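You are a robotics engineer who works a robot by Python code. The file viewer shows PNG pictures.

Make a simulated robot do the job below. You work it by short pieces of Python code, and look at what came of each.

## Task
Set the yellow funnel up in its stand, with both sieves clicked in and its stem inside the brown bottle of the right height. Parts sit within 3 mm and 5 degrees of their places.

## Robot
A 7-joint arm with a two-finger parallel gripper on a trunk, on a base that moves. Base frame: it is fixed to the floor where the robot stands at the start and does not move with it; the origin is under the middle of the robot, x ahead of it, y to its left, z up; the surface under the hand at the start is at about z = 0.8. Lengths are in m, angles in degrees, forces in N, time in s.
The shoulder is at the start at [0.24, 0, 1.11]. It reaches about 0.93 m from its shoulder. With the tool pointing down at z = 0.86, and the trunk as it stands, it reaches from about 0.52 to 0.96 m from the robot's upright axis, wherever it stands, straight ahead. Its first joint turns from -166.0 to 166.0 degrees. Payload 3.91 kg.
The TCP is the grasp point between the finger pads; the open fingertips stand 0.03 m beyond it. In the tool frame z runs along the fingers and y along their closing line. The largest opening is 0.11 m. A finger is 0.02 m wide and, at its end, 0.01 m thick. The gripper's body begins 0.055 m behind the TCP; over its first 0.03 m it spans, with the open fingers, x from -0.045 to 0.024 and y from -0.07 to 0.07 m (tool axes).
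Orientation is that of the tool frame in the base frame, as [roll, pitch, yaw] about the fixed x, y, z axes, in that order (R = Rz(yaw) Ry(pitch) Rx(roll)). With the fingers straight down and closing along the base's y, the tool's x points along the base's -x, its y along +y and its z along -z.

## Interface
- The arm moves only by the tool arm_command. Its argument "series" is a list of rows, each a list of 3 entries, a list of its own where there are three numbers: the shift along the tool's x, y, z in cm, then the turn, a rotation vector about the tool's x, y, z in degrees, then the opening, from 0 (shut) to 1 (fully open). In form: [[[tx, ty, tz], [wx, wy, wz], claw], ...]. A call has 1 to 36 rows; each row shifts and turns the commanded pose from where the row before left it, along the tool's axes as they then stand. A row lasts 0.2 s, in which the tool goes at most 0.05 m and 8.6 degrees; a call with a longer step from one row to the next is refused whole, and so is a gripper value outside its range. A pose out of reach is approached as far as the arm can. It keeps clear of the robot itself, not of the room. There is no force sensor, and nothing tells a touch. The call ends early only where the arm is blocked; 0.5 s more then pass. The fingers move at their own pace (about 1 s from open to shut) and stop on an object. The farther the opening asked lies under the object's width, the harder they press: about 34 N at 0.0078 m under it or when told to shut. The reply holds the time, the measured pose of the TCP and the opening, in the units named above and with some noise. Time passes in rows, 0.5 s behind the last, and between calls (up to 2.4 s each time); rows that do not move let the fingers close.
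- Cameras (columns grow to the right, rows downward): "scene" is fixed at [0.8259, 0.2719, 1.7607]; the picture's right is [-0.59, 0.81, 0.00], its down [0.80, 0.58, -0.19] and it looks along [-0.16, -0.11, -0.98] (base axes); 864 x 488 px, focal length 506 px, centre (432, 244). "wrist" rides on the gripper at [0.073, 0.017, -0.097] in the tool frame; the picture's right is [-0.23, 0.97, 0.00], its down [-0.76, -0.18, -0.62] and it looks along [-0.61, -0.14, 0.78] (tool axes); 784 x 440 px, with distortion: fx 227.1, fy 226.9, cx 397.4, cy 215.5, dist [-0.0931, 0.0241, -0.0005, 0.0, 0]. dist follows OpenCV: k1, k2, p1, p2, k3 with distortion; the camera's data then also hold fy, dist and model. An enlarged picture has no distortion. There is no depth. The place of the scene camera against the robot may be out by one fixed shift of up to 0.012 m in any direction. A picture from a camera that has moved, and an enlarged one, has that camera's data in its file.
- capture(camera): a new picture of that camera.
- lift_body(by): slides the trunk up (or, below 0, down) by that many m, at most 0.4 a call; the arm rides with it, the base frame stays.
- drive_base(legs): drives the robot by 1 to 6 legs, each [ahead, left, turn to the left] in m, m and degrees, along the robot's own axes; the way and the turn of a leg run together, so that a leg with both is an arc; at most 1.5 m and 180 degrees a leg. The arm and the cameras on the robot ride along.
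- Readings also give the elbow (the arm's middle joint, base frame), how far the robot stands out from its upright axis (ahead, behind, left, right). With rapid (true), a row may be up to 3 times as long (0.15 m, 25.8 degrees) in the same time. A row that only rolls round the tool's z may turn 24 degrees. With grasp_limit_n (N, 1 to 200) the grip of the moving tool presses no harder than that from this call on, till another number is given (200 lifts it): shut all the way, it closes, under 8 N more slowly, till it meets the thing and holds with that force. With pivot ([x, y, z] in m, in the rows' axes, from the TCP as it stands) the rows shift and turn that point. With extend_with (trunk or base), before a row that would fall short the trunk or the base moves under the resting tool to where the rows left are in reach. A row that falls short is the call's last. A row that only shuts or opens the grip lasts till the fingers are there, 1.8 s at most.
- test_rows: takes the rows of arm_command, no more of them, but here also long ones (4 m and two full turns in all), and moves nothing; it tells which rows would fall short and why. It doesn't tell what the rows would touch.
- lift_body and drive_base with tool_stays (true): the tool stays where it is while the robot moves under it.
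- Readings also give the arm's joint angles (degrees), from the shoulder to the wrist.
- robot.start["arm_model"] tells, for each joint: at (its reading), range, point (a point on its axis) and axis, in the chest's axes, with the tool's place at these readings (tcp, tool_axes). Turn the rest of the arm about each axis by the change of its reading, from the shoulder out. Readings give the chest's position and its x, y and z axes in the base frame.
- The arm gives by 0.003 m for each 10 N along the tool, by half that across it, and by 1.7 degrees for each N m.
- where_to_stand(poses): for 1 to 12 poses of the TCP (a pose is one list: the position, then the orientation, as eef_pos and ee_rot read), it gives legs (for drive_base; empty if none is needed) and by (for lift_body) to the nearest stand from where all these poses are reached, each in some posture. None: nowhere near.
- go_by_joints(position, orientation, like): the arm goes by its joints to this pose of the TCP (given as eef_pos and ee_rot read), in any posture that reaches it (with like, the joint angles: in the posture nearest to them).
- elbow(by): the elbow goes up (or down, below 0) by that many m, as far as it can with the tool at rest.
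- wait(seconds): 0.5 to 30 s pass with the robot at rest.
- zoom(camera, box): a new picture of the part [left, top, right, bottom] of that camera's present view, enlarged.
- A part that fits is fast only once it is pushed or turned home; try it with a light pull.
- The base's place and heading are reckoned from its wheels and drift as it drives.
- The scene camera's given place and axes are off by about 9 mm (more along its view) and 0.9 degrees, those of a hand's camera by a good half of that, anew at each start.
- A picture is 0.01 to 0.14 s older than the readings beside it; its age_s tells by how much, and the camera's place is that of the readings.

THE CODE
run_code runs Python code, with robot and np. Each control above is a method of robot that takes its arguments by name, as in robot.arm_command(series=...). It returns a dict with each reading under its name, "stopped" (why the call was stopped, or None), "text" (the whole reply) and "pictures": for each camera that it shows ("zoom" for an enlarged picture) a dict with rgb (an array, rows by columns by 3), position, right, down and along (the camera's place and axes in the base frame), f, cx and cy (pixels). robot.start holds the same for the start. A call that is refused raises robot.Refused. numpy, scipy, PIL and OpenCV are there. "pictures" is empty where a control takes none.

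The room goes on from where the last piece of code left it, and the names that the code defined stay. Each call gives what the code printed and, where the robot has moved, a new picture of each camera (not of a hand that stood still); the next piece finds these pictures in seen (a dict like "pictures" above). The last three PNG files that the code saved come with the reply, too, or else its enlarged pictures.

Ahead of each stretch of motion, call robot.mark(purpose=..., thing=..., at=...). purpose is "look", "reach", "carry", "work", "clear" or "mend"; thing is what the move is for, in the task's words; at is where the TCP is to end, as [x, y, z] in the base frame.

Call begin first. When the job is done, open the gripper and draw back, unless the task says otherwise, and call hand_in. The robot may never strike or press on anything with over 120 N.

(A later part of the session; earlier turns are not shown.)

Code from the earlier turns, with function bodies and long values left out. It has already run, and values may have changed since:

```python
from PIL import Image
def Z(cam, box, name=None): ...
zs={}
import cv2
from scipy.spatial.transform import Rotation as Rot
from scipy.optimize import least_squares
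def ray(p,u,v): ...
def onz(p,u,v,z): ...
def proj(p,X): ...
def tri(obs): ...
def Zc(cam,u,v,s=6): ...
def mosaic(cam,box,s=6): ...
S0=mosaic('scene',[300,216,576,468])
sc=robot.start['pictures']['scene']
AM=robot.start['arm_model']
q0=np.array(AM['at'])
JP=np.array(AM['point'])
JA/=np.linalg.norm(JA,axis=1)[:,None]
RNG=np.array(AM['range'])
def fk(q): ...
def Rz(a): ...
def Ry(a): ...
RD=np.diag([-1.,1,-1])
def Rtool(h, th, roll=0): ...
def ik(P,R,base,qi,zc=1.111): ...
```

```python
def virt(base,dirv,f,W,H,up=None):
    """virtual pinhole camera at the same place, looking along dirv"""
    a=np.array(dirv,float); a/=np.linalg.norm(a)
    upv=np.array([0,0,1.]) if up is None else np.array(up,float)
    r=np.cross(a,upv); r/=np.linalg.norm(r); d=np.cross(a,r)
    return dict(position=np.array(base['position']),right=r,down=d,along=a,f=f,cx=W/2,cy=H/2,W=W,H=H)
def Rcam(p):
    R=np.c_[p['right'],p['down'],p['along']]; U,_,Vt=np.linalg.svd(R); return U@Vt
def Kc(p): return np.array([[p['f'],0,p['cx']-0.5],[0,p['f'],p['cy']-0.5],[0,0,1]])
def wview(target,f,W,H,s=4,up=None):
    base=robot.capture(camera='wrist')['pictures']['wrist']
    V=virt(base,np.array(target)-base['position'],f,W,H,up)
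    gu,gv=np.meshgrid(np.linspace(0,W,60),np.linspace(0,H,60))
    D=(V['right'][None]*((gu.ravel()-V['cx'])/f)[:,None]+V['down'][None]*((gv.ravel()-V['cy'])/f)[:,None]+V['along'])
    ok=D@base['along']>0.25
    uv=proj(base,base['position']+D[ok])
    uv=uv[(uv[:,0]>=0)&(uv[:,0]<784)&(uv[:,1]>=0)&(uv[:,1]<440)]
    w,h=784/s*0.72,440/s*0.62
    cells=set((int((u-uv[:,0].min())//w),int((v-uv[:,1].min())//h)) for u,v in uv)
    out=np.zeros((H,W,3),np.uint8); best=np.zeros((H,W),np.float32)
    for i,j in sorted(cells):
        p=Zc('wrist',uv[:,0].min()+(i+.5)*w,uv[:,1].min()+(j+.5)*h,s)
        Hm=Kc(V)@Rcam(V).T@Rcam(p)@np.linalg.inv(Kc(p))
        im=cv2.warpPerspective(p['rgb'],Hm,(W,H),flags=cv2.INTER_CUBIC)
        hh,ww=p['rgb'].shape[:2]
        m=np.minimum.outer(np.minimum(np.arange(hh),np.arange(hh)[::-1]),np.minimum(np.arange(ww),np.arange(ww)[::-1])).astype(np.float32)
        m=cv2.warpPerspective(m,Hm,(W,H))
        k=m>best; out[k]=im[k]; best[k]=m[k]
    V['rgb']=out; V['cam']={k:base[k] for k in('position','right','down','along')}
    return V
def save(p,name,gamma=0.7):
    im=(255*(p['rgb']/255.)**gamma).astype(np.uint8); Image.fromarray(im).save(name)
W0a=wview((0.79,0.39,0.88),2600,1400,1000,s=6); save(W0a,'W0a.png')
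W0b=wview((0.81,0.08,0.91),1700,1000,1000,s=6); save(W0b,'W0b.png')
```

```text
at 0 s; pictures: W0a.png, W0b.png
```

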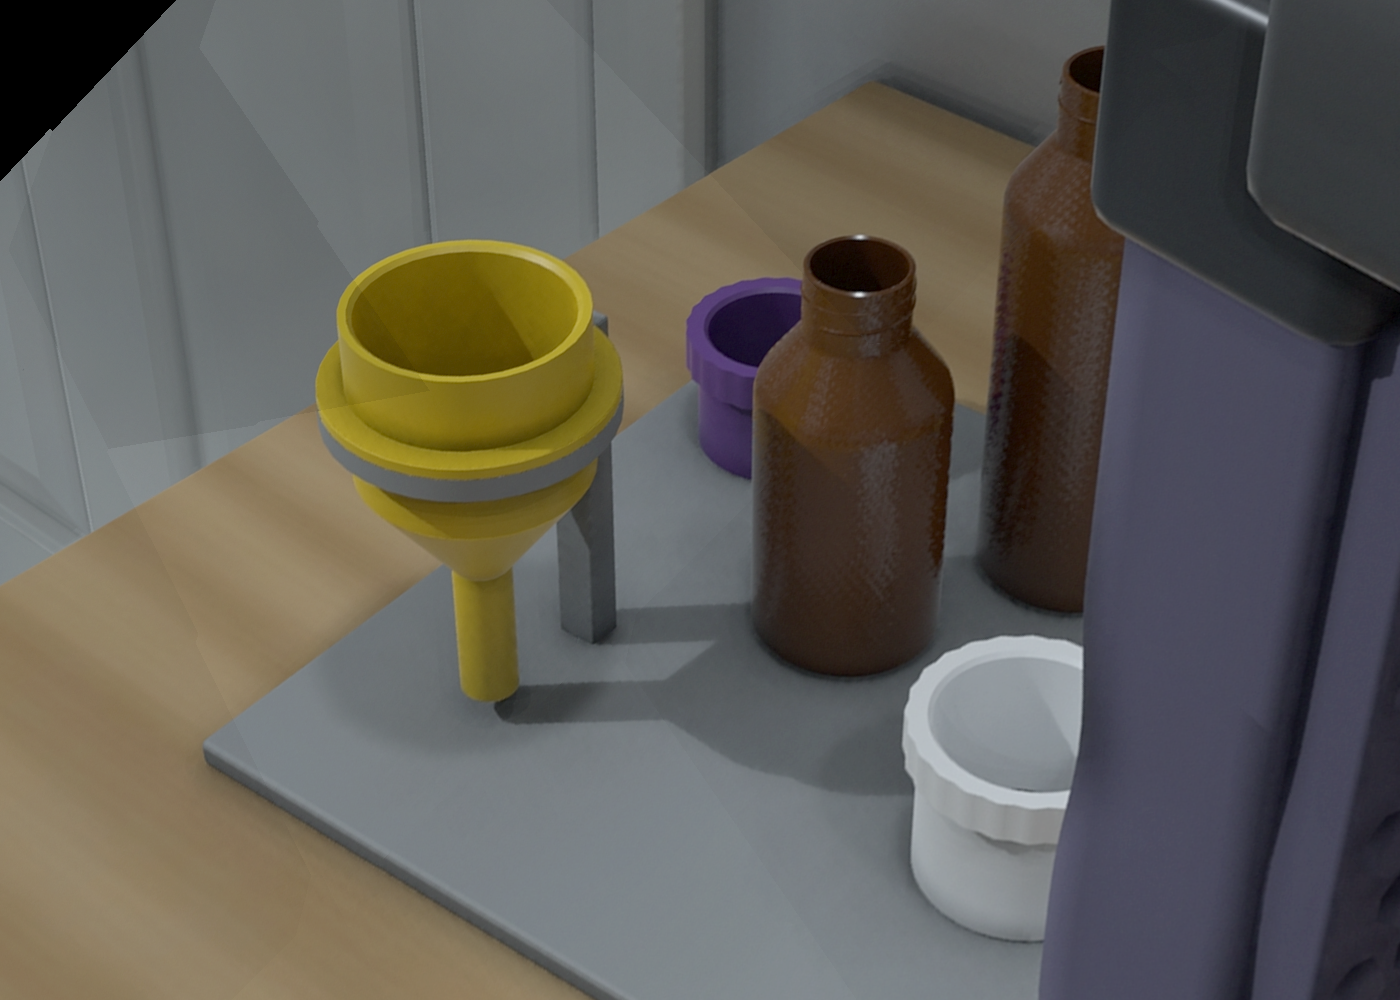

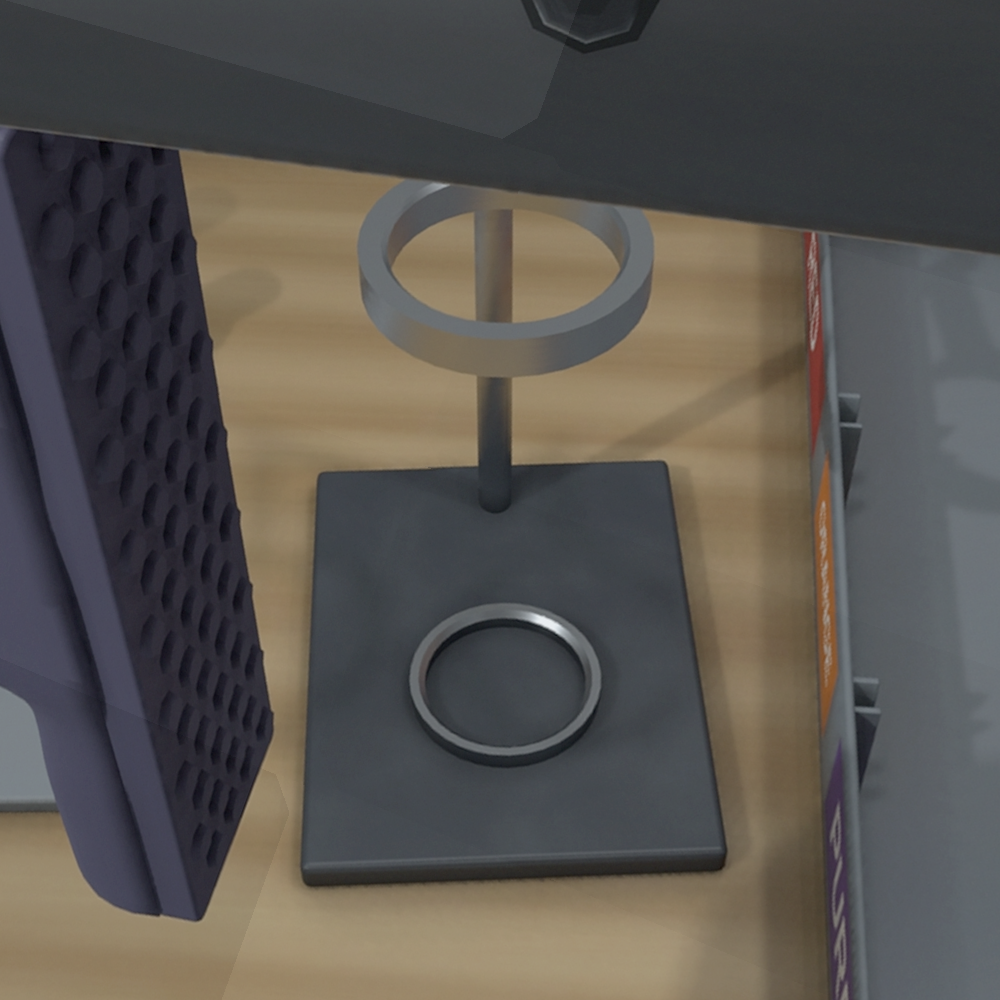

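```python
from scipy.ndimage import map_coordinates, gaussian_filter
P=dict(sx=.794,sy=.081,ring_z=1.009,ring_zb=.999,ring_ro=.036,ring_ri=.030,seat_z=.838,seat_ro=.03,seat_ri=.027,base_z=.832,
 bx=.813,by=.087,ba=15.,bl=.082,bw=.062, postx=.87,posty=.10,post_r=.006,
 mx=.80,my=.35,ma=13.,ml=.12,mw=.13,mat_z=.822,
 fx=.737,fy=.421,f_top=.942,f_ro=.029,f_flz=.922,f_flzb=.920,f_flr=.036,h_zb=.914,f_cz=.90,f_cr=.029,f_sz=.865,f_sr=.007,f_tip=.827,
 b1x=.89,b1y=.28,b1_top=.90,b1_sh=.87,b2x=.826,b2y=.388,b2_top=.934,b2_sh=.90,b3x=.8875,b3y=.371,b3_top=.968,b3_sh=.935,b_r=.025,b_rm=.014,
 wx=.7986,wy=.298,w_top=.86,w_ro=.029,w_ri=.024,w_fb=.85,w_rs=.025,
 px=.8635,py=.4635,p_top=.86,p_ro=.026,p_ri=.021,p_fb=.85,p_rs=.022)
for n in ('sc','wr'):
    for a in ('tx','ty','tz','wx','wy','wz'): P[n+'_'+a]=0.
PRI={}
for a in 'xyz':
    PRI['sc_t'+a]=(0,0.010); PRI['sc_w'+a]=(0,np.radians(0.7)); PRI['wr_t'+a]=(0,0.003); PRI['wr_w'+a]=(0,np.radians(0.4))
def g(P,n): return P[n] if isinstance(n,str) else (n(P) if callable(n) else n)
def rect(P,pre,z,i):
    sx,sy=[(-1,-1),(-1,1),(1,1),(1,-1)][i%4]; a=np.radians(P[pre+'a']); l,w=sx*P[pre+'l'],sy*P[pre+'w']
    return np.array([P[pre+'x']+l*np.cos(a)-w*np.sin(a),P[pre+'y']+l*np.sin(a)+w*np.cos(a),P[z]])
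C={ 'ring_o':('c','sx','sy','ring_z','ring_ro'),'ring_i':('c','sx','sy','ring_z','ring_ri'),'ring_ob':('c','sx','sy','ring_zb','ring_ro'),
 'seat_o':('c','sx','sy','seat_z','seat_ro'),'seat_i':('c','sx','sy','seat_z','seat_ri'),'seat_ob':('c','sx','sy','base_z','seat_ro'),
 'post':('s','postx','posty','post_r'),
 'f_o':('c','fx','fy','f_top','f_ro'),'f_fl':('c','fx','fy','f_flz','f_flr'),'f_flb':('c','fx','fy','f_flzb','f_flr'),'h_b':('c','fx','fy','h_zb','f_flr'),
 'f_c':('c','fx','fy','f_cz','f_ro'),'f_s':('c','fx','fy','f_sz','f_sr'),'f_stem':('s','fx','fy','f_sr'),'f_t':('c','fx','fy','f_tip','f_sr'),'f_col':('s','fx','fy','f_ro'),'f_colb':('c','fx','fy','f_flz','f_ro')}
for b in ('b1','b2','b3'):
    C[b+'_m']=('c',b+'x',b+'y',b+'_top','b_rm'); C[b+'_s']=('c',b+'x',b+'y',b+'_sh','b_r'); C[b+'_b']=('c',b+'x',b+'y','mat_z','b_r'); C[b+'_body']=('s',b+'x',b+'y','b_r')
for s in 'wp':
    C[s+'_o']=('c',s+'x',s+'y',s+'_top',s+'_ro'); C[s+'_i']=('c',s+'x',s+'y',s+'_top',s+'_ri'); C[s+'_f']=('c',s+'x',s+'y',s+'_fb',s+'_ro'); C[s+'_sk']=('s',s+'x',s+'y',s+'_rs'); C[s+'_b']=('c',s+'x',s+'y','mat_z',s+'_rs')
for i in range(4):
    C['base%d'%i]=('p',lambda P,i=i:rect(P,'b','base_z',i)); C['mat%d'%i]=('p',lambda P,i=i:rect(P,'m','mat_z',i))
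V={}
def addview(name,pic,kind,epoch=1,pose=None):
    pic=dict(pic); pic.update(kind=kind,epoch=epoch,pose=pose or name); V[name]=pic
    if kind=='wrist':
        for a in ('tx','ty','tz','wx','wy','wz'):
            k=pic['pose']+'_'+a
            if k not in P: P[k]=0.; PRI[k]=(0,0.0006 if a[0]=='t' else np.radians(0.1))
def cam(P,v):
    R=Rcam(v); o=np.array(v['position'])
    if v['kind']=='scene':
        return o+[P['sc_tx'],P['sc_ty'],P['sc_tz']], Rot.from_rotvec([P['sc_wx'],P['sc_wy'],P['sc_wz']]).as_matrix()@R
    Rc=Rcam(v['cam']); n=v['pose']
    o=o+Rc@[P['wr_tx'],P['wr_ty'],P['wr_tz']]+[P[n+'_tx'],P[n+'_ty'],P[n+'_tz']]
    R=Rot.from_rotvec(Rc@[P['wr_wx'],P['wr_wy'],P['wr_wz']]+[P[n+'_wx'],P[n+'_wy'],P[n+'_wz']]).as_matrix()@R
    if v['epoch']==0 and 'e0_x' in P:
        E=Rz(P['e0_a']); o=E@o+[P['e0_x'],P['e0_y'],P['e0_z']]; R=E@R
    return o,R
def tv(name,P_=None):
    v=V[name]; o,R=cam(P_ or P,v); q=dict(v); q.update(position=o,right=R[:,0],down=R[:,1],along=R[:,2]); return q
def resid(P,v,oR,cv,uv):
    o,R=oR
    d=np.c_[(uv[:,0]-v['cx'])/v['f'],(uv[:,1]-v['cy'])/v['f'],np.ones(len(uv))]@R.T; d/=np.linalg.norm(d,axis=1)[:,None]
    if cv[0] in 'cC':
        if cv[0]=='c':
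            c=np.array([g(P,cv[1]),g(P,cv[2]),g(P,cv[3])]); r=g(P,cv[4]); e1,e2=[1,0,0],[0,1,0]
        else: c,e1,e2,r=cv[1](P)
        Hi=np.linalg.inv(np.c_[e1,e2,c-o]); Q=Hi.T@np.diag([1,1,-r*r])@Hi
        Qd=d@Q; gg=(Qd*d).sum(1); return gg/np.linalg.norm(2*(Qd-gg[:,None]*d),axis=1)
    if cv[0] in 'sS':
        if cv[0]=='s': c=np.array([g(P,cv[1]),g(P,cv[2]),0.9]); ax=np.array([0,0,1.]); r=g(P,cv[3])
        else: c,ax,r=cv[1](P)
        n=np.cross(d,ax); nn=np.linalg.norm(n,axis=1); w=c-o; wp=w-ax*(w@ax)
        return (np.abs(n@w)/nn-r)/(np.linalg.norm(wp)/nn)
    if cv[0]=='p':
        X=(cv[1](P)-o)@R
        return np.r_[X[0]/X[2]-(uv[:,0]-v['cx'])/v['f'],X[1]/X[2]-(uv[:,1]-v['cy'])/v['f']]
    if cv[0]=='l':
        a,b=cv[1](P); n=np.cross(a-o,b-o); return d@n/np.linalg.norm(n)
OBS={}
def ob(view,curve,pts,sig=1.5): OBS[(view,curve)]=(np.array(pts,float).reshape(-1,2),sig)
def solve(free=None,keys=None,verbose=True,fixed=()):
    names=[k for k in (free or P.keys()) if k not in fixed]; keys=keys or list(OBS.keys())
    x0=np.array([P[k] for k in names]); sc_=np.array([1. if k in('ba','ma','e0_a') else 0.01 for k in names])
    def f(x,split=False):
        Q=dict(P); Q.update(zip(names,x)); cs={n:cam(Q,V[n]) for n in set(k[0] for k in keys)}
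        r=[resid(Q,V[k[0]],cs[k[0]],C[k[1]],OBS[k][0])*V[k[0]]['f']/OBS[k][1] for k in keys]
        if split: return r
        r.append(np.array([(Q[k]-PRI[k][0])/PRI[k][1] for k in names if k in PRI])); r.append((x-x0)/sc_*0.01)
        return np.concatenate(r)
    s=least_squares(f,x0,x_scale=sc_,loss='soft_l1',f_scale=2.0)
    P.update(zip(names,s.x)); cov=np.linalg.inv(s.jac.T@s.jac); SD.update(zip(names,np.sqrt(np.diag(cov))))
    if verbose:
        rs=f(s.x,True); print('cost',round(s.cost,1),'n',len(s.fun))
        print('worst(px):',[(k,round(float(np.sqrt(np.mean(r**2))*OBS[k][1]),1)) for k,r in sorted(zip(keys,rs),key=lambda t:-np.mean(t[1]**2))[:8]])
SD={}
def show(*ks):
    ks=ks or [k for k in P if not k.startswith('W')]
    print(', '.join('%s=%.4f(%.1f)'%(k,P[k],SD.get(k,0)*1000) for k in ks))
addview('S0',S0,'scene'); addview('W0a',W0a,'wrist',0,'W0'); addview('W0b',W0b,'wrist',0,'W0')
for c,pts in {'ring_o':[(128,214),(272,71),(417,214),(272,356)],'ring_i':[(151,214),(272,94),(393,214),(272,333)],
 'seat_o':[(271,310),(370,212),(469,310),(370,408)],'seat_i':[(280,310),(370,221),(460,310),(370,399)],
 'base0':[(266,58)],'base1':[(639,199)],'base2':[(440,701)],'base3':[(55,550)],'mat0':[(800,366)],'mat1':[(1602,705)],'mat2':[(1326,1459)],'mat3':[(492,1089)],
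 'w_o':[(844,736),(943,636),(1042,736),(943,837)],'w_i':[(861,736),(943,654),(1025,736),(943,819)],
 'p_o':[(1192,1276),(1283,1181),(1372,1276),(1283,1371)],'p_i':[(1209,1276),(1283,1199),(1357,1276),(1283,1352)],
 'f_o':[(1368,815),(1476,705),(1584,815),(1476,925)],'f_fl':[(1331,815),(1460,683),(1590,815),(1460,946)],
 'b2_m':[(1128,1026),(1178,976),(1227,1026),(1178,1076)],'b2_s':[(1074,1015),(1162,924),(1250,1015),(1162,1106)],'b2_b':[(1053,1000),(1135,909)],
 'b3_m':[(936,1203),(987,1150),(1038,1203),(987,1257)],'b3_s':[(887,1185),(980,1088),(1074,1185),(980,1282)],'b3_b':[(878,1135),(960,1046)],
 'b1_m':[(644,1040),(690,993),(737,1040),(690,1088)],'b1_s':[(610,1028),(695,940),(780,1028),(695,1117)],'b1_b':[(700,932)],
 'post':[(180,515),(265,546),(170,556),(255,584)]}.items(): ob('S0',c,pts,2)
for c,pts in {'f_o':[(337,315),(465,240),(594,305),(465,381)],'f_fl':[(316,385),(470,471),(622,375)],'f_flb':[(470,478)],'h_b':[(470,502)],'f_c':[(470,538)],'f_s':[(483,581)],
 'f_stem':[(454,600),(513,600),(460,680),(518,680)],'f_t':[(489,701)],'f_colb':[(470,449)],
 'b2_m':[(803,266),(859,235),(916,266),(859,296)],'b2_body':[(754,420),(953,420),(752,600),(941,600)],'b2_b':[(845,676)],
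 'b3_m':[(1063,72),(1100,46),(1100,95)],'b3_body':[(1003,230),(979,550)],'b3_b':[(1060,611)],
 'w_o':[(903,712),(1025,636),(1030,807)],'w_f':[(1030,842)],'w_sk':[(913,800),(910,860)],'w_b':[(1020,940)],
 'p_o':[(687,325),(780,279),(750,374)],'p_f':[(750,408)],'p_sk':[(699,400),(700,440)],'p_b':[(748,476)],'mat1':[(204,746)]}.items(): ob('W0a',c,pts,2)
for c,pts in {'ring_o':[(358,255),(506,338),(654,255)],'ring_i':[(386,255),(506,322),(628,255)],'ring_ob':[(506,376)],
 'seat_o':[(408,678),(505,603),(601,678),(505,755)],'seat_i':[(418,678),(505,746),(592,678)],'seat_ob':[(505,767)],
 'base2':[(318,473)],'base3':[(667,461)],'base0':[(726,850)],'base1':[(302,866)],'post':[(475,230),(512,230),(479,490),(511,490)]}.items(): ob('W0b',c,pts,2)
solve(); show()
```

```text
cost 24.4 n 265
worst(px): [(('W0a', 'mat1'), 5.3), (('W0a', 'b3_b'), 2.6), (('W0a', 'f_colb'), 2.4), (('W0a', 'b2_b'), 2.3), (('S0', 'mat1'), 1.9), (('W0b', 'base3'), 1.9), (('W0a', 'p_o'), 1.8), (('W0b', 'seat_ob'), 1.7)]
sx=0.8067(5.9), sy=0.0786(3.6), ring_z=1.0051(6.0), ring_zb=0.9934(6.2), ring_ro=0.0364(0.6), ring_ri=0.0304(0.5), seat_z=0.8314(8.8), seat_ro=0.0305(0.6), seat_ri=0.0277(0.5), base_z=0.8236(9.0), bx=0.8256(6.2), by=0.0840(3.7), ba=15.2188(384.0), bl=0.0825(1.4), bw=0.0634(1.1), postx=0.8878(7.1), posty=0.1004(4.0), post_r=0.0056(0.2), mx=0.8246(6.4), my=0.3503(6.5), ma=13.4851(383.3), ml=0.1171(2.0), mw=0.1320(2.2), mat_z=0.8227(9.0), fx=0.7432(5.5), fy=0.4175(7.3), f_top=0.9413(7.0), f_ro=0.0284(0.5), f_flz=0.9224(7.3), f_flzb=0.9200(7.3), f_flr=0.0348(0.6), h_zb=0.9134(7.4), f_cz=0.8982(7.7), f_cr=0.0290(1000.0), f_sz=0.8680(8.2), f_sr=0.0072(0.3), f_tip=0.8295(8.8), b1x=0.9157(7.6), b1y=0.2863(5.8), b1_top=0.8992(10.8), b1_sh=0.8639(11.0), b2x=0.8339(6.6), b2y=0.3864(7.0), b2_top=0.9314(7.3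), b2_sh=0.8962(8.6), b3x=0.8967(7.4), b3y=0.3676(6.8), b3_top=0.9689(6.7), b3_sh=0.9350(8.0), b_r=0.0242(0.4), b_rm=0.0129(0.3), wx=0.8076(6.1), wy=0.2952(5.7), w_top=0.8673(8.2), w_ro=0.0285(0.5), w_ri=0.0235(0.5), w_fb=0.8570(8.4), w_rs=0.0254(0.6), px=0.8719(7.3), py=0.4595(8.1), p_top=0.8594(8.5), p_ro=0.0251(0.5), p_ri=0.0206(0.5), p_fb=0.8488(8.7), p_rs=0.0217(0.6), sc_tx=0.0074(6.4), sc_ty=-0.0051(5.4), sc_tz=-0.0024(8.0), sc_wx=-0.0027(2.0), sc_wy=-0.0068(1.8), sc_wz=0.0083(6.5), wr_tx=0.0003(2.9), wr_ty=-0.0004(3.0), wr_tz=-0.0006(2.9), wr_wx=0.0018(3.0), wr_wy=0.0006(4.3), wr_wz=0.0015(5.0)
at 0 s; pictures: none, as the robot has not moved
```

```python
w0=robot.start['pictures']['wrist']
MOUNT=np.array([0.073,0.017,-0.097])
Rt0=Rot.from_euler('xyz',robot.start['ee_rot'],degrees=True).as_matrix()
print(Rt0.T@Rcam(w0), Rt0.T@(w0['position']-np.array(robot.start['eef_pos'])))
Rtc=RD.T@Rcam(w0); print(Rtc, Rot.from_matrix(Rtc).as_euler('zyz',degrees=True),Rot.from_matrix(Rtc).as_euler('ZYZ',degrees=True))
def tool_on(p,u,v,axis,val):
    o,d=ray(p,u,v); d=RD.T@d; o=MOUNT
    return o+d*(val-o[axis])/d[axis]
wf=zs['wfing']
for uv in [(661,208),(770,325),(745,348),(70,292),(10,395)]: print('body',uv,tool_on(wf,*uv,0,0.024))
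for uv in [(492,64),(493,100),(502,60),(563,215),(610,208)]: print('finger R',uv,tool_on(wf,*uv,1,0.055))
for uv in [(222,122),(241,155),(195,272),(140,280)]: print('finger L',uv,tool_on(wf,*uv,1,-0.055))
for uv in [(520,60),(545,92),(567,92),(672,188),(700,195),(726,230)]: print('finger R back',uv,tool_on(wf,*uv,0,0.012))
g0=zs['grip0']
tcp0=w0['position']-RD@MOUNT
for nm,uv,z in [('box bot',(298,207),-.055),('box bot',(170,128),-.055),('box bot',(355,140),-.055),('body',(527,250),-.055),('body',(662,88),-.055),('tip',(615,448),.03),('tip',(580,432),.03),('tip',(664,385),.03),('tipL',(185,166),.03)]:
    print(nm,RD.T@(onz(g0,*uv,tcp0[2]-z)-tcp0))
```

```text
[[-0.2274 -0.7625 -0.6057]
 [ 0.9738 -0.1781 -0.1415]
 [ 0.     -0.622   0.783 ]] [ 0.0742  0.0177 -0.0991]
[[-0.2274 -0.7614 -0.6071]
 [ 0.9738 -0.1781 -0.1415]
 [-0.0004 -0.6233  0.7819]] [ -89.9639   38.5612 -166.8823] [-166.8823   38.5612  -89.9639]
body (661, 208) [ 0.024   0.0546 -0.0608]
body (770, 325) [ 0.024   0.0544 -0.0788]
body (745, 348) [ 0.024   0.0502 -0.0809]
body (70, 292) [ 0.024  -0.0534 -0.0608]
body (10, 395) [ 0.024  -0.0508 -0.0786]
finger R (492, 64) [0.0113 0.055  0.0228]
finger R (493, 100) [-0.0031  0.055   0.0207]
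finger R (502, 60) [0.0173 0.055  0.0125]
finger R (563, 215) [-0.0052  0.055  -0.0371]
finger R (610, 208) [ 0.013   0.055  -0.0509]
finger L (222, 122) [ 0.0106 -0.055   0.0231]
finger L (241, 155) [-0.0078 -0.055   0.0233]
finger L (195, 272) [-0.0094 -0.055  -0.0353]
finger L (140, 280) [ 0.0085 -0.055  -0.0487]
finger R back (520, 60) [0.012  0.0639 0.02  ]
finger R back (545, 92) [ 0.012   0.0625 -0.0038]
finger R back (567, 92) [ 0.012   0.0678 -0.0061]
finger R back (672, 188) [ 0.012   0.0687 -0.0475]
finger R back (700, 195) [ 0.012   0.0718 -0.0502]
finger R back (726, 230) [ 0.012   0.07   -0.0585]
box bot [-0.0216  0.0181 -0.055 ]
box bot [-0.0227 -0.0129 -0.055 ]
box bot [-0.0033  0.0183 -0.055 ]
body [-0.0027  0.0601 -0.055 ]
body [ 0.0416  0.0608 -0.055 ]
tip [0.0117 0.0701 0.03  ]
tip [0.0102 0.0614 0.03  ]
tip [0.0306 0.0699 0.03  ]
tipL [ 0.0109 -0.0508  0.03  ]
at 0 s; pictures: none, as the robot has not moved
```

```python
def boxpts(x0,x1,y0,y1,z0,z1,st=0.004):
    ax=[np.linspace(a,b,max(2,int(abs(b-a)/st)+1)) for a,b in((x0,x1),(y0,y1),(z0,z1))]
    G=np.stack(np.meshgrid(*ax,indexing='ij'),-1); m=np.ones(G.shape[:3],bool); m[1:-1,1:-1,1:-1]=False
    return G[m]
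def hand(w):
    parts={}
    f=[]
    for s in(1,-1):
        f+= [boxpts(-.011,.011,s*w/2,s*(w/2+.010),0,.03),boxpts(-.013,.013,s*w/2,s*(w/2+.015),-.062,0)]
    parts['fing']=np.vstack(f)
    parts['body']=np.vstack([boxpts(-.024,.024,-.056,.056,-.14,-.055,.006),boxpts(-.045,-.024,-.018,.018,-.10,-.055,.006)])
    parts['cam']=boxpts(.03,.10,-.015,.05,-.135,-.08,.007)
    parts['wrist']=boxpts(-.045,.045,-.045,.045,-.26,-.14,.015)
    return parts
def cyl(X,x,y,r,z0,z1):
    dr=np.hypot(X[:,0]-x,X[:,1]-y)-r; dz=np.maximum(z0-X[:,2],X[:,2]-z1)
    return np.minimum(np.maximum(dr,dz),0)+np.hypot(np.maximum(dr,0),np.maximum(dz,0))
def obst():
    m=P['mat_z']; O={}
    O['funnel']=[(P['fx'],P['fy'],P['f_ro'],P['f_cz']-.01,P['f_top']),(P['fx'],P['fy'],P['f_flr'],P['h_zb'],P['f_flz']),(P['fx'],P['fy'],.018,P['f_sz'],P['f_cz']),(P['fx'],P['fy'],.008,m,P['f_sz'])]
    O['hpost']=[(P['fx']+.038,P['fy']+.009,.008,m,P['f_flz'])]
    for b in('b1','b3'): O[b]=[(P[b+'x'],P[b+'y'],P['b_r'],m,P[b+'_sh']+.005),(P[b+'x'],P[b+'y'],.018,m,P[b+'_sh']+.016),(P[b+'x'],P[b+'y'],.0135,m,P[b+'_top'])]
    for s in 'wp': O[s]=[(P[s+'x'],P[s+'y'],P[s+'_ro'],m,P[s+'_top'])]
    O['mat']=[(.8,.2,1,0,P['base_z'])]
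    O['ring']=[(P['sx'],P['sy'],P['ring_ro'],P['ring_zb'],P['ring_z']),(P['postx'],P['posty'],.007,m,P['ring_z']+.03)]
    return O
def clear(T,R,H,O):
    out={}
    for pn,pts in H.items():
        X=pts@R.T+T
        for on,cs in O.items(): out[(pn,on)]=min(cyl(X,*c).min() for c in cs)
    k=min(out,key=out.get); return out[k],k
O=obst(); H62=hand(.064)
res=[]
for th in (40,45,50,55,60,65):
  for h in range(20,80,5):
    for zg in (.052,.060,.066):
      for dep in (.0,.008,.016):
        R=Rtool(h,th); G=np.array([P['b2x'],P['b2y'],P['mat_z']+zg]); T=G-R[:,2]*dep
        c1=min(clear(T-R[:,2]*s,R,H62,O) for s in(0,.02))
        c3=min(clear(T+[0,0,s],R,H62,O) for s in(.02,.04))
        R2=Rtool(15,th); T2=np.array([P['sx'],P['sy'],P['base_z']+zg+.014])-R2[:,2]*dep
        c2=clear(T2,R2,H62,{'ring':O['ring']})
        res.append((min(c1[0],c2[0],c3[0]),th,h,zg,dep,c1,c3,c2))
res.sort(key=lambda t:-t[0])
for r in res[:25]: print(r[1:5],*[(round(c[0]*1000,1),c[1]) for c in r[5:]])
```

```text
(55, 65, 0.052, 0.016) (np.float64(-1.3), ('fing', 'b3')) (np.float64(-1.3), ('fing', 'b3')) (np.float64(19.2), ('body', 'ring'))
(55, 65, 0.06, 0.016) (np.float64(-1.3), ('fing', 'b3')) (np.float64(-1.3), ('fing', 'b3')) (np.float64(12.6), ('body', 'ring'))
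(55, 65, 0.066, 0.016) (np.float64(-1.3), ('fing', 'b3')) (np.float64(-1.3), ('fing', 'b3')) (np.float64(8.1), ('body', 'ring'))
(60, 65, 0.06, 0.016) (np.float64(-1.3), ('fing', 'b3')) (np.float64(-1.3), ('fing', 'b3')) (np.float64(19.9), ('body', 'ring'))
(60, 65, 0.066, 0.016) (np.float64(-1.3), ('fing', 'b3')) (np.float64(-1.3), ('fing', 'b3')) (np.float64(14.6), ('body', 'ring'))
(50, 65, 0.052, 0.016) (np.float64(-1.8), ('fing', 'b3')) (np.float64(-1.8), ('fing', 'b3')) (np.float64(11.4), ('body', 'ring'))
(50, 65, 0.06, 0.016) (np.float64(-1.8), ('fing', 'b3')) (np.float64(-1.8), ('fing', 'b3')) (np.float64(5.1), ('body', 'ring'))
(50, 65, 0.066, 0.016) (np.float64(-1.8), ('fing', 'b3')) (np.float64(-1.8), ('fing', 'b3')) (np.float64(1.4), ('body', 'ring'))
(50, 40, 0.066, 0.016) (np.float64(-2.3), ('body', 'funnel')) (np.float64(-1.9), ('fing', 'b3')) (np.float64(1.4), ('body', 'ring'))
(45, 60, 0.052, 0.016) (np.float64(-2.3), ('fing', 'b3')) (np.float64(-2.3), ('fing', 'b3')) (np.float64(3.6), ('body', 'ring'))
(45, 60, 0.06, 0.016) (np.float64(-2.3), ('fing', 'b3')) (np.float64(-2.3), ('fing', 'b3')) (np.float64(0.1), ('body', 'ring'))
(65, 60, 0.066, 0.016) (np.float64(-2.3), ('fing', 'b3')) (np.float64(-2.3), ('fing', 'b3')) (np.float64(21.0), ('body', 'ring'))
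(55, 60, 0.052, 0.008) (np.float64(-2.3), ('fing', 'b3')) (np.float64(-2.3), ('fing', 'b3')) (np.float64(19.2), ('body', 'ring'))
(55, 60, 0.06, 0.008) (np.float64(-2.3), ('fing', 'b3')) (np.float64(-2.3), ('fing', 'b3')) (np.float64(12.8), ('body', 'ring'))
(55, 60, 0.066, 0.008) (np.float64(-2.3), ('fing', 'b3')) (np.float64(-2.3), ('fing', 'b3')) (np.float64(7.8), ('body', 'ring'))
(60, 60, 0.052, 0.016) (np.float64(-2.3), ('fing', 'b3')) (np.float64(-2.3), ('fing', 'b3')) (np.float64(26.7), ('body', 'ring'))
(60, 60, 0.06, 0.016) (np.float64(-2.3), ('fing', 'b3')) (np.float64(-2.3), ('fing', 'b3')) (np.float64(19.9), ('body', 'ring'))
(60, 60, 0.066, 0.016) (np.float64(-2.3), ('fing', 'b3')) (np.float64(-2.3), ('fing', 'b3')) (np.float64(14.6), ('body', 'ring'))
(50, 60, 0.052, 0.016) (np.float64(-2.3), ('fing', 'b3')) (np.float64(-2.3), ('fing', 'b3')) (np.float64(11.4), ('body', 'ring'))
(50, 60, 0.06, 0.016) (np.float64(-2.3), ('fing', 'b3')) (np.float64(-2.3), ('fing', 'b3')) (np.float64(5.1), ('body', 'ring'))
(50, 60, 0.066, 0.016) (np.float64(-2.3), ('fing', 'b3')) (np.float64(-2.3), ('fing', 'b3')) (np.float64(1.4), ('body', 'ring'))
(55, 60, 0.052, 0.016) (np.float64(-2.3), ('fing', 'b3')) (np.float64(-2.3), ('fing', 'b3')) (np.float64(19.2), ('body', 'ring'))
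(55, 60, 0.06, 0.016) (np.float64(-2.3), ('fing', 'b3')) (np.float64(-2.3), ('fing', 'b3')) (np.float64(12.6), ('body', 'ring'))
(55, 60, 0.066, 0.016) (np.float64(-2.3), ('fing', 'b3')) (np.float64(-2.3), ('fing', 'b3')) (np.float64(8.1), ('body', 'ring'))
(60, 70, 0.06, 0.016) (np.float64(-2.6), ('fing', 'b3')) (np.float64(-2.6), ('fing', 'b3')) (np.float64(19.9), ('body', 'ring'))
at 0 s; pictures: none, as the robot has not moved
```

```python
H46=hand(.046)
res=[]
for th in (55,60,65,70,75):
  for h in range(25,80,5):
    for zg in (.102,):
      for dep in (.008,.012,.016):
        R=Rtool(h,th); G=np.array([P['b2x'],P['b2y'],P['mat_z']+zg]); T=G-R[:,2]*dep
        c1=min(clear(T-R[:,2]*s,R,H46,O) for s in(0,.02,.04))
        c3=min(clear(T+[0,0,s],R,H46,O) for s in(.02,.04))
        R2=Rtool(15,th); T2=np.array([P['sx'],P['sy'],P['base_z']+zg+.014])-R2[:,2]*dep
        c2=min(clear(T2-[0,0,s],R2,H46,{'ring':O['ring'],'mat':O['mat']}) for s in (0,.014))
        res.append((min(c1[0],c2[0],c3[0]),th,h,zg,dep,c1,c3,c2))
res.sort(key=lambda t:-t[0])
for r in res[:25]: print(r[1:5],*[(round(float(c[0])*1000,1),c[1]) for c in r[5:]])
```

```text
(65, 65, 0.102, 0.016) (7.7, ('fing', 'b3')) (7.8, ('fing', 'b3')) (9.0, ('body', 'ring'))
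(65, 60, 0.102, 0.016) (6.7, ('fing', 'b3')) (6.8, ('fing', 'b3')) (9.0, ('body', 'ring'))
(65, 60, 0.102, 0.012) (6.7, ('fing', 'b3')) (6.7, ('fing', 'b3')) (5.4, ('body', 'ring'))
(65, 65, 0.102, 0.012) (6.6, ('cam', 'w')) (7.7, ('fing', 'b3')) (5.4, ('body', 'ring'))
(70, 55, 0.102, 0.016) (5.3, ('fing', 'b3')) (6.2, ('fing', 'b3')) (15.0, ('body', 'ring'))
(65, 55, 0.102, 0.016) (5.3, ('fing', 'b3')) (6.0, ('fing', 'b3')) (9.0, ('body', 'ring'))
(65, 55, 0.102, 0.012) (5.1, ('fing', 'b3')) (5.3, ('fing', 'b3')) (5.4, ('body', 'ring'))
(75, 50, 0.102, 0.016) (4.7, ('fing', 'b3')) (6.0, ('fing', 'b3')) (20.6, ('body', 'ring'))
(75, 45, 0.102, 0.016) (4.6, ('fing', 'b3')) (6.5, ('fing', 'b3')) (20.6, ('body', 'ring'))
(65, 40, 0.102, 0.016) (4.6, ('fing', 'b3')) (7.2, ('fing', 'b3')) (9.0, ('body', 'ring'))
(70, 50, 0.102, 0.016) (4.5, ('fing', 'b3')) (6.0, ('fing', 'b3')) (15.0, ('body', 'ring'))
(65, 50, 0.102, 0.016) (4.4, ('fing', 'b3')) (5.8, ('fing', 'b3')) (9.0, ('body', 'ring'))
(70, 45, 0.102, 0.016) (4.4, ('fing', 'b3')) (6.3, ('fing', 'b3')) (15.0, ('body', 'ring'))
(70, 40, 0.102, 0.016) (4.3, ('body', 'funnel')) (7.2, ('fing', 'b3')) (15.0, ('body', 'ring'))
(70, 55, 0.102, 0.012) (4.3, ('cam', 'w')) (5.3, ('fing', 'b3')) (11.3, ('body', 'ring'))
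(65, 45, 0.102, 0.016) (4.2, ('fing', 'b3')) (6.2, ('fing', 'b3')) (9.0, ('body', 'ring'))
(65, 70, 0.102, 0.016) (3.8, ('wrist', 'ring')) (8.3, ('fing', 'b3')) (9.0, ('body', 'ring'))
(70, 60, 0.102, 0.016) (3.7, ('cam', 'w')) (6.8, ('fing', 'b3')) (15.0, ('body', 'ring'))
(75, 50, 0.102, 0.012) (3.7, ('fing', 'b3')) (4.6, ('fing', 'b3')) (16.7, ('body', 'ring'))
(70, 50, 0.102, 0.012) (3.6, ('fing', 'b3')) (4.4, ('fing', 'b3')) (11.3, ('body', 'ring'))
(65, 50, 0.102, 0.012) (3.5, ('fing', 'b3')) (4.4, ('fing', 'b3')) (5.4, ('body', 'ring'))
(70, 50, 0.102, 0.008) (3.1, ('fing', 'b3')) (3.5, ('fing', 'b3')) (7.5, ('body', 'ring'))
(75, 45, 0.102, 0.012) (2.9, ('fing', 'b3')) (4.4, ('fing', 'b3')) (16.7, ('body', 'ring'))
(60, 40, 0.102, 0.016) (4.4, ('fing', 'b3')) (6.8, ('fing', 'b3')) (2.7, ('body', 'ring'))
(60, 45, 0.102, 0.016) (4.0, ('fing', 'b3')) (6.2, ('fing', 'b3')) (2.7, ('body', 'ring'))
at 0 s; pictures: none, as the robot has not moved
```

```python
LOG=[]
def rd(r):
    LOG.append({k:v for k,v in r.items() if k not in('pictures',)})
    print('stopped:',r['stopped'],'| t',r['time_s'],'pos',r['eef_pos'],'rot',r['ee_rot'],'w',r['width'],'q',r['joint angles'],'base',r['robot x, y, heading'],'chest',r['chest position'])
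    return r
robot.mark(purpose='reach',thing='brown bottle of the right height',at=[0.826,0.376,0.93])
r=rd(robot.drive_base(legs=[[0.05,0.18,0]]))
print(r['text'])
```

```text
stopped: None | t 2.3 pos [0.6021, 0.1678, 1.1646] rot [180.0, 0.1, 180.0] w 0.1099 q [-65.8, 108.7, 54.6, 122.4, 53.8, 106.9, 111.8] base [0.0425, 0.1805, 0.1] chest [0.1882, 0.1783, 1.1088]
time_s: 2.3
eef_pos: [0.6021, 0.1678, 1.1646]
ee_rot: [180.0, 0.1, 180.0]
width: 0.1099
joint angles: [-65.8, 108.7, 54.6, 122.4, 53.8, 106.9, 111.8]
elbow: [0.4494, 0.4726, 1.2473]
trunk travel left (down, up): [-0.625, 0.057]
robot x, y, heading: [0.0425, 0.1805, 0.1]
stands out: [0.602, 0.34, 0.357, 0.34]
chest position: [0.1882, 0.1783, 1.1088]
chest axes: [[1.0, -0.0004, -0.0001], [0.0004, 1.0, -0.0002], [0.0001, 0.0002, 1.0]]
at 2 s; pictures: scene, wrist
```

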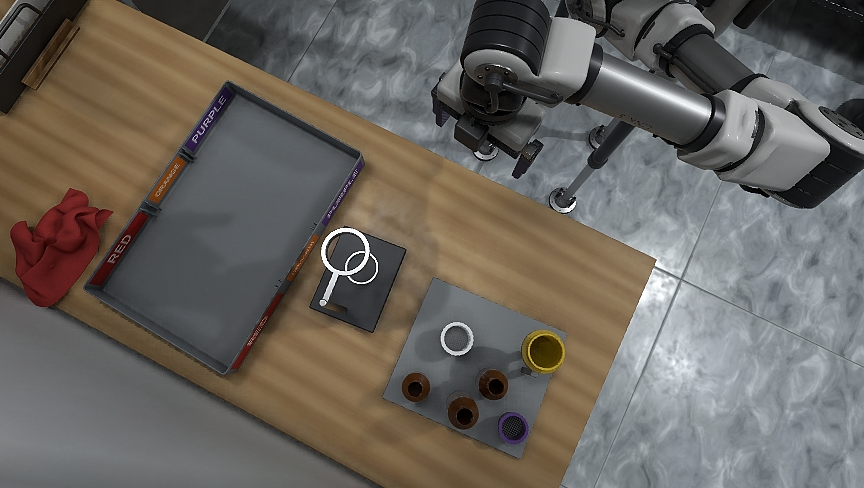

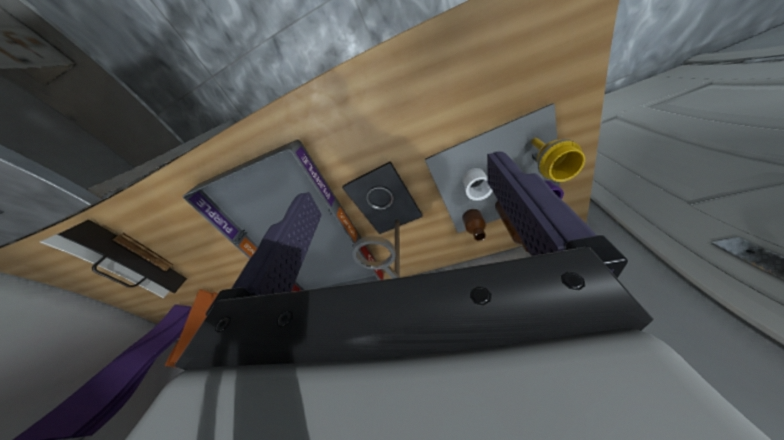

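```python
def camtcp(p):
    R=Rcam(p)@Rtc.T; return np.array(p['position'])-R@MOUNT, R
print(camtcp(seen['wrist']), camtcp(robot.capture(camera='wrist')['pictures']['wrist'])[0])
W1a=wview((0.81,0.35,0.87),2000,1400,1000,s=6); save(W1a,'W1a.png')
W1b=wview((0.81,0.08,0.91),1700,1000,1000,s=6); save(W1b,'W1b.png')
G1=mosaic('scene',[420,30,564,192]); save(G1,'G1.png',0.6)
```

```text
(array([0.6023, 0.1684, 1.1643]), array([[-1.    , -0.0005, -0.0009],
       [-0.0005,  1.    , -0.0017],
       [ 0.0009, -0.0017, -1.    ]])) [0.6023 0.1684 1.1643]
at 2 s; pictures: W1a.png, W1b.png, G1.png
```

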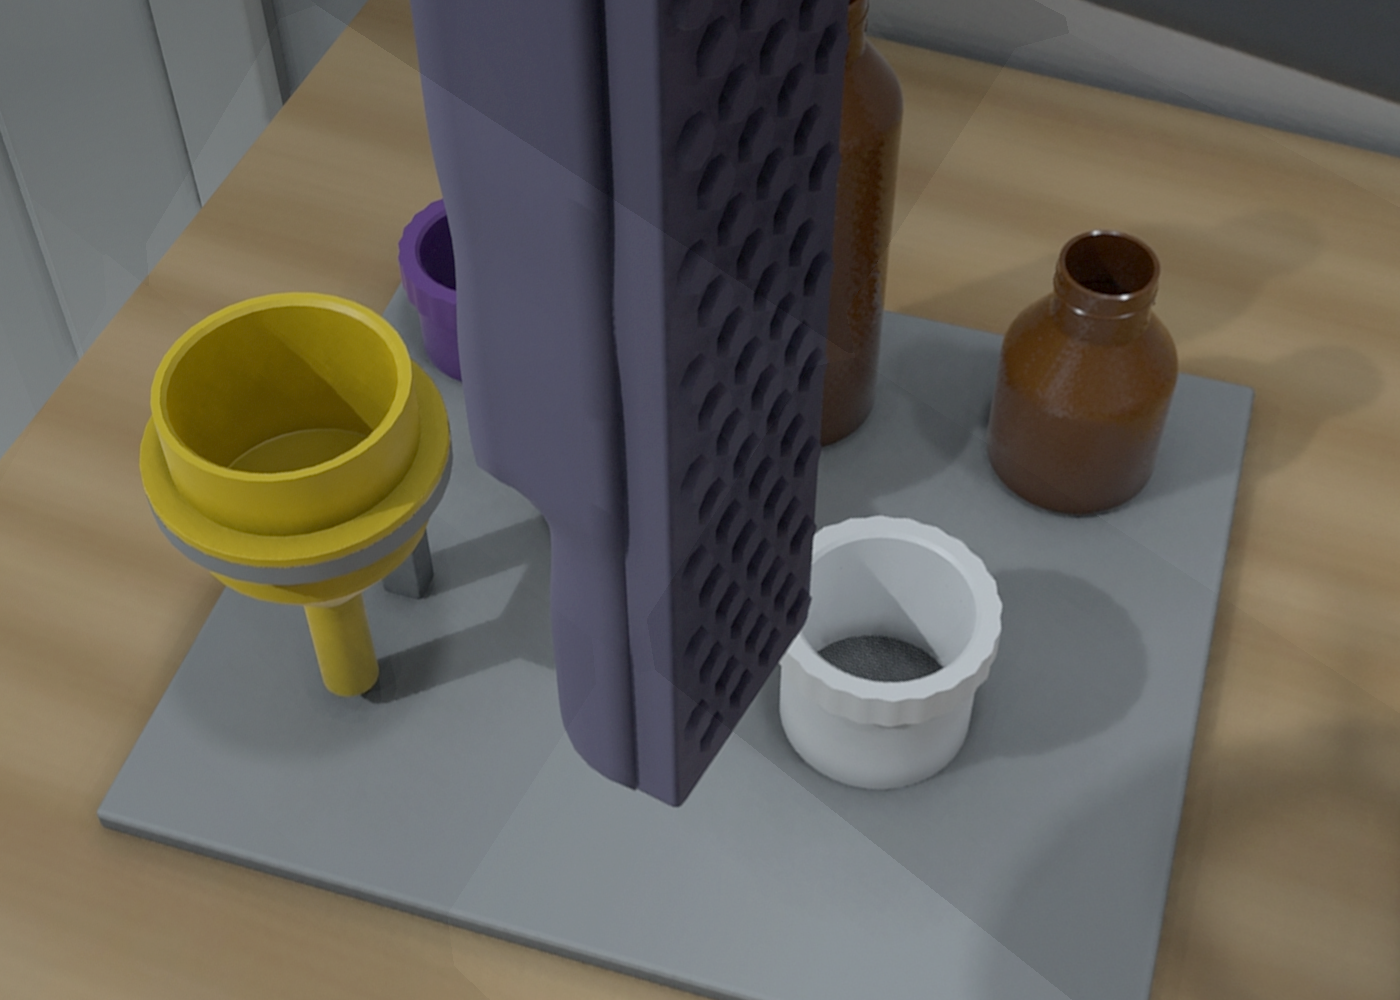

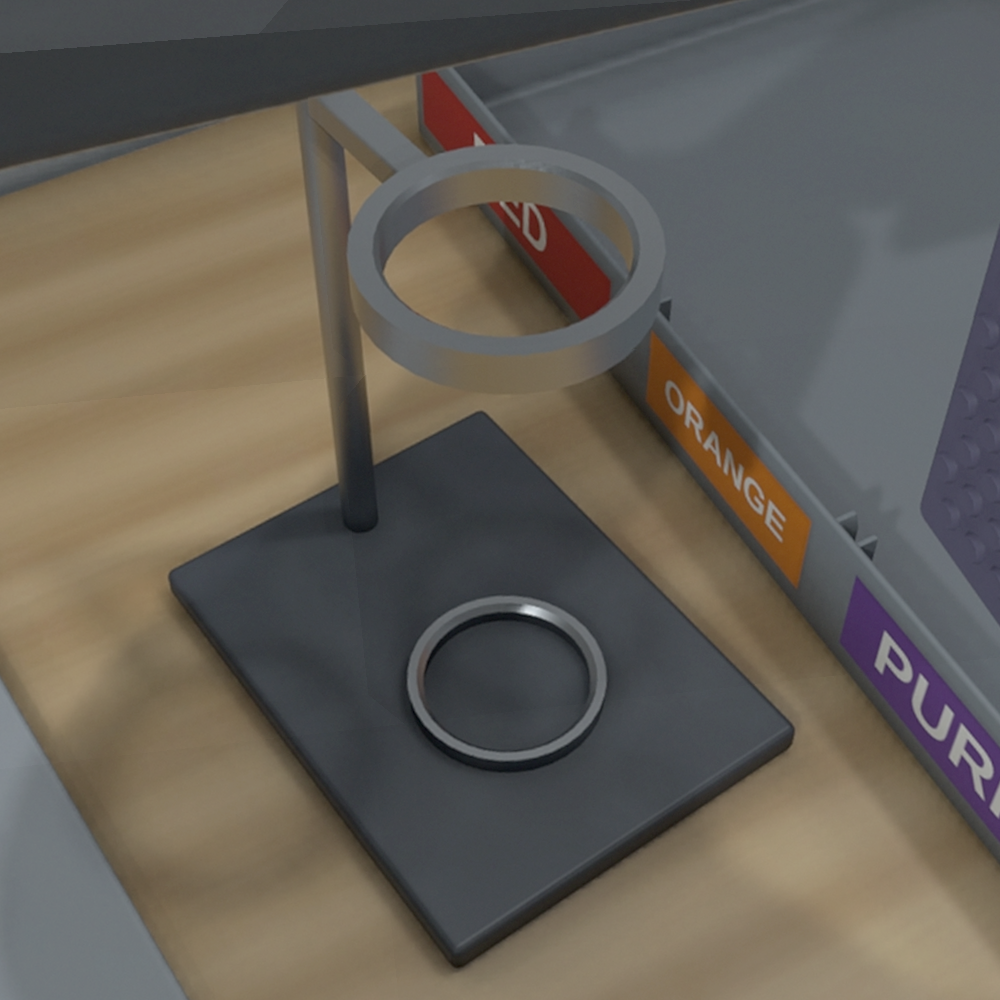

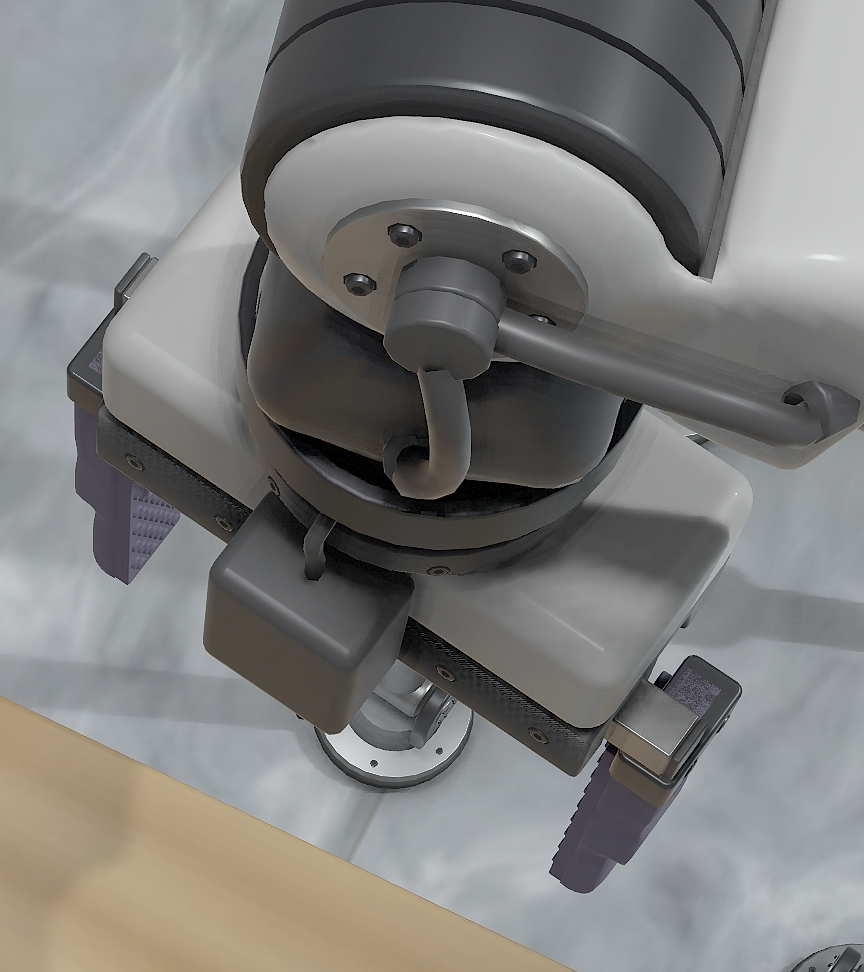

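```python
addview('W1a',W1a,'wrist',1,'W1'); addview('W1b',W1b,'wrist',1,'W1')
for k in list(PRI):
    if k[0]=='W' and k[-2]=='t': PRI[k]=(0,0.001)
for k,s in (('e0_x',.005),('e0_y',.005),('e0_z',.0005),('e0_a',0.3)): P[k]=0.; PRI[k]=(0,s)
for c,pts in {'f_o':[(152,400),(290,292),(415,370),(260,480)],'f_fl':[(139,462),(280,561),(450,430)],'f_flb':[(280,567)],'h_b':[(280,585)],'f_c':[(310,604)],
 'f_stem':[(308,620),(364,610),(323,680),(377,670)],'f_t':[(351,696)],
 'b1_m':[(1057,262),(1108,231),(1160,266),(1108,300)],'b1_body':[(1001,360),(990,430),(1175,385),(1157,460)],'b1_b':[(1075,513)],
 'b3_body':[(901,140),(877,380)],
 'w_o':[(885,516),(1002,610),(890,699)],'w_f':[(885,725)],'w_sk':[(781,690),(972,700)],'w_b':[(875,787)],
 'p_o':[(399,255),(440,200)],'mat1':[(98,813)],'mat3':[(1254,388)]}.items(): ob('W1a',c,pts,2)
for c,pts in {'ring_o':[(347,252),(506,356),(665,250),(506,144)],'ring_i':[(373,250),(506,337),(639,250),(506,158)],'ring_ob':[(506,394)],
 'seat_o':[(407,678),(507,596),(606,678),(507,760)],'seat_i':[(417,678),(507,751),(597,678)],'seat_ob':[(507,771)],
 'base2':[(168,574)],'base3':[(481,409)],'base0':[(796,728)],'base1':[(457,953)],'post':[(302,160),(346,160),(341,500),(377,500)]}.items(): ob('W1b',c,pts,2)
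solve(); show()
tc,Rc_=camtcp(seen['wrist'])
FL0=wview(tc+Rc_@[0,0.055,-0.005],1000,900,1000,s=5); save(FL0,'FL0.png',0.55)
FR0=wview(tc+Rc_@[0,-0.055,-0.005],1300,900,1000,s=5); save(FR0,'FR0.png',0.55)
```

```text
cost 37.8 n 353
worst(px): [(('W0a', 'mat1'), 5.1), (('W0a', 'b3_b'), 3.2), (('W1a', 'b1_b'), 3.1), (('W0a', 'f_colb'), 2.8), (('W0a', 'b2_b'), 2.6), (('S0', 'mat1'), 2.4), (('S0', 'base2'), 2.3), (('W1a', 'mat3'), 2.2)]
sx=0.8071(5.1), sy=0.0798(3.8), ring_z=1.0046(5.7), ring_zb=0.9928(5.9), ring_ro=0.0364(0.6), ring_ri=0.0304(0.5), seat_z=0.8316(8.2), seat_ro=0.0304(0.5), seat_ri=0.0276(0.5), base_z=0.8242(8.3), bx=0.8258(5.4), by=0.0851(3.9), ba=15.2326(373.0), bl=0.0824(1.3), bw=0.0632(1.0), postx=0.8881(6.2), posty=0.1015(4.0), post_r=0.0057(0.2), mx=0.8245(5.5), my=0.3510(4.4), ma=13.5210(370.7), ml=0.1168(1.9), mw=0.1317(2.1), mat_z=0.8231(8.3), fx=0.7434(4.6), fy=0.4182(5.0), f_top=0.9414(6.6), f_ro=0.0284(0.5), f_flz=0.9224(6.8), f_flzb=0.9201(6.9), f_flr=0.0348(0.6), h_zb=0.9135(7.0), f_cz=0.8982(7.2), f_cr=0.0290(1000.0), f_sz=0.8682(7.7), f_sr=0.0071(0.2), f_tip=0.8298(8.2), b1x=0.9160(6.6), b1y=0.2874(4.1), b1_top=0.8978(7.3), b1_sh=0.8613(9.5), b2x=0.8340(5.6), b2y=0.3872(4.8), b2_top=0.9316(6.8), b2_sh=0.8964(8.1), b3x=0.8968(6.4), b3y=0.3684(4.7), b3_top=0.9692(6.2), b3_sh=0.9353(7.5), b_r=0.0241(0.4), b_rm=0.0129(0.2), wx=0.8078(5.2), wy=0.2962(3.9), w_top=0.8677(7.7), w_ro=0.0284(0.5), w_ri=0.0235(0.5), w_fb=0.8572(7.8), w_rs=0.0250(0.5), px=0.8719(6.2), py=0.4601(5.7), p_top=0.8599(7.8), p_ro=0.0251(0.5), p_ri=0.0206(0.5), p_fb=0.8494(8.0), p_rs=0.0215(0.6), sc_tx=0.0084(5.6), sc_ty=-0.0034(4.0), sc_tz=-0.0035(7.7), sc_wx=-0.0036(1.8), sc_wy=-0.0060(1.7), sc_wz=0.0090(6.3), wr_tx=0.0001(2.9), wr_ty=-0.0004(3.0), wr_tz=-0.0007(2.9), wr_wx=-0.0008(2.2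), wr_wy=0.0010(4.0), wr_wz=0.0033(4.9), e0_x=-0.0001(2.1), e0_y=0.0006(3.1), e0_z=-0.0002(0.5), e0_a=0.0701(140.0)
at 2 s; pictures: FL0.png, FR0.png
```

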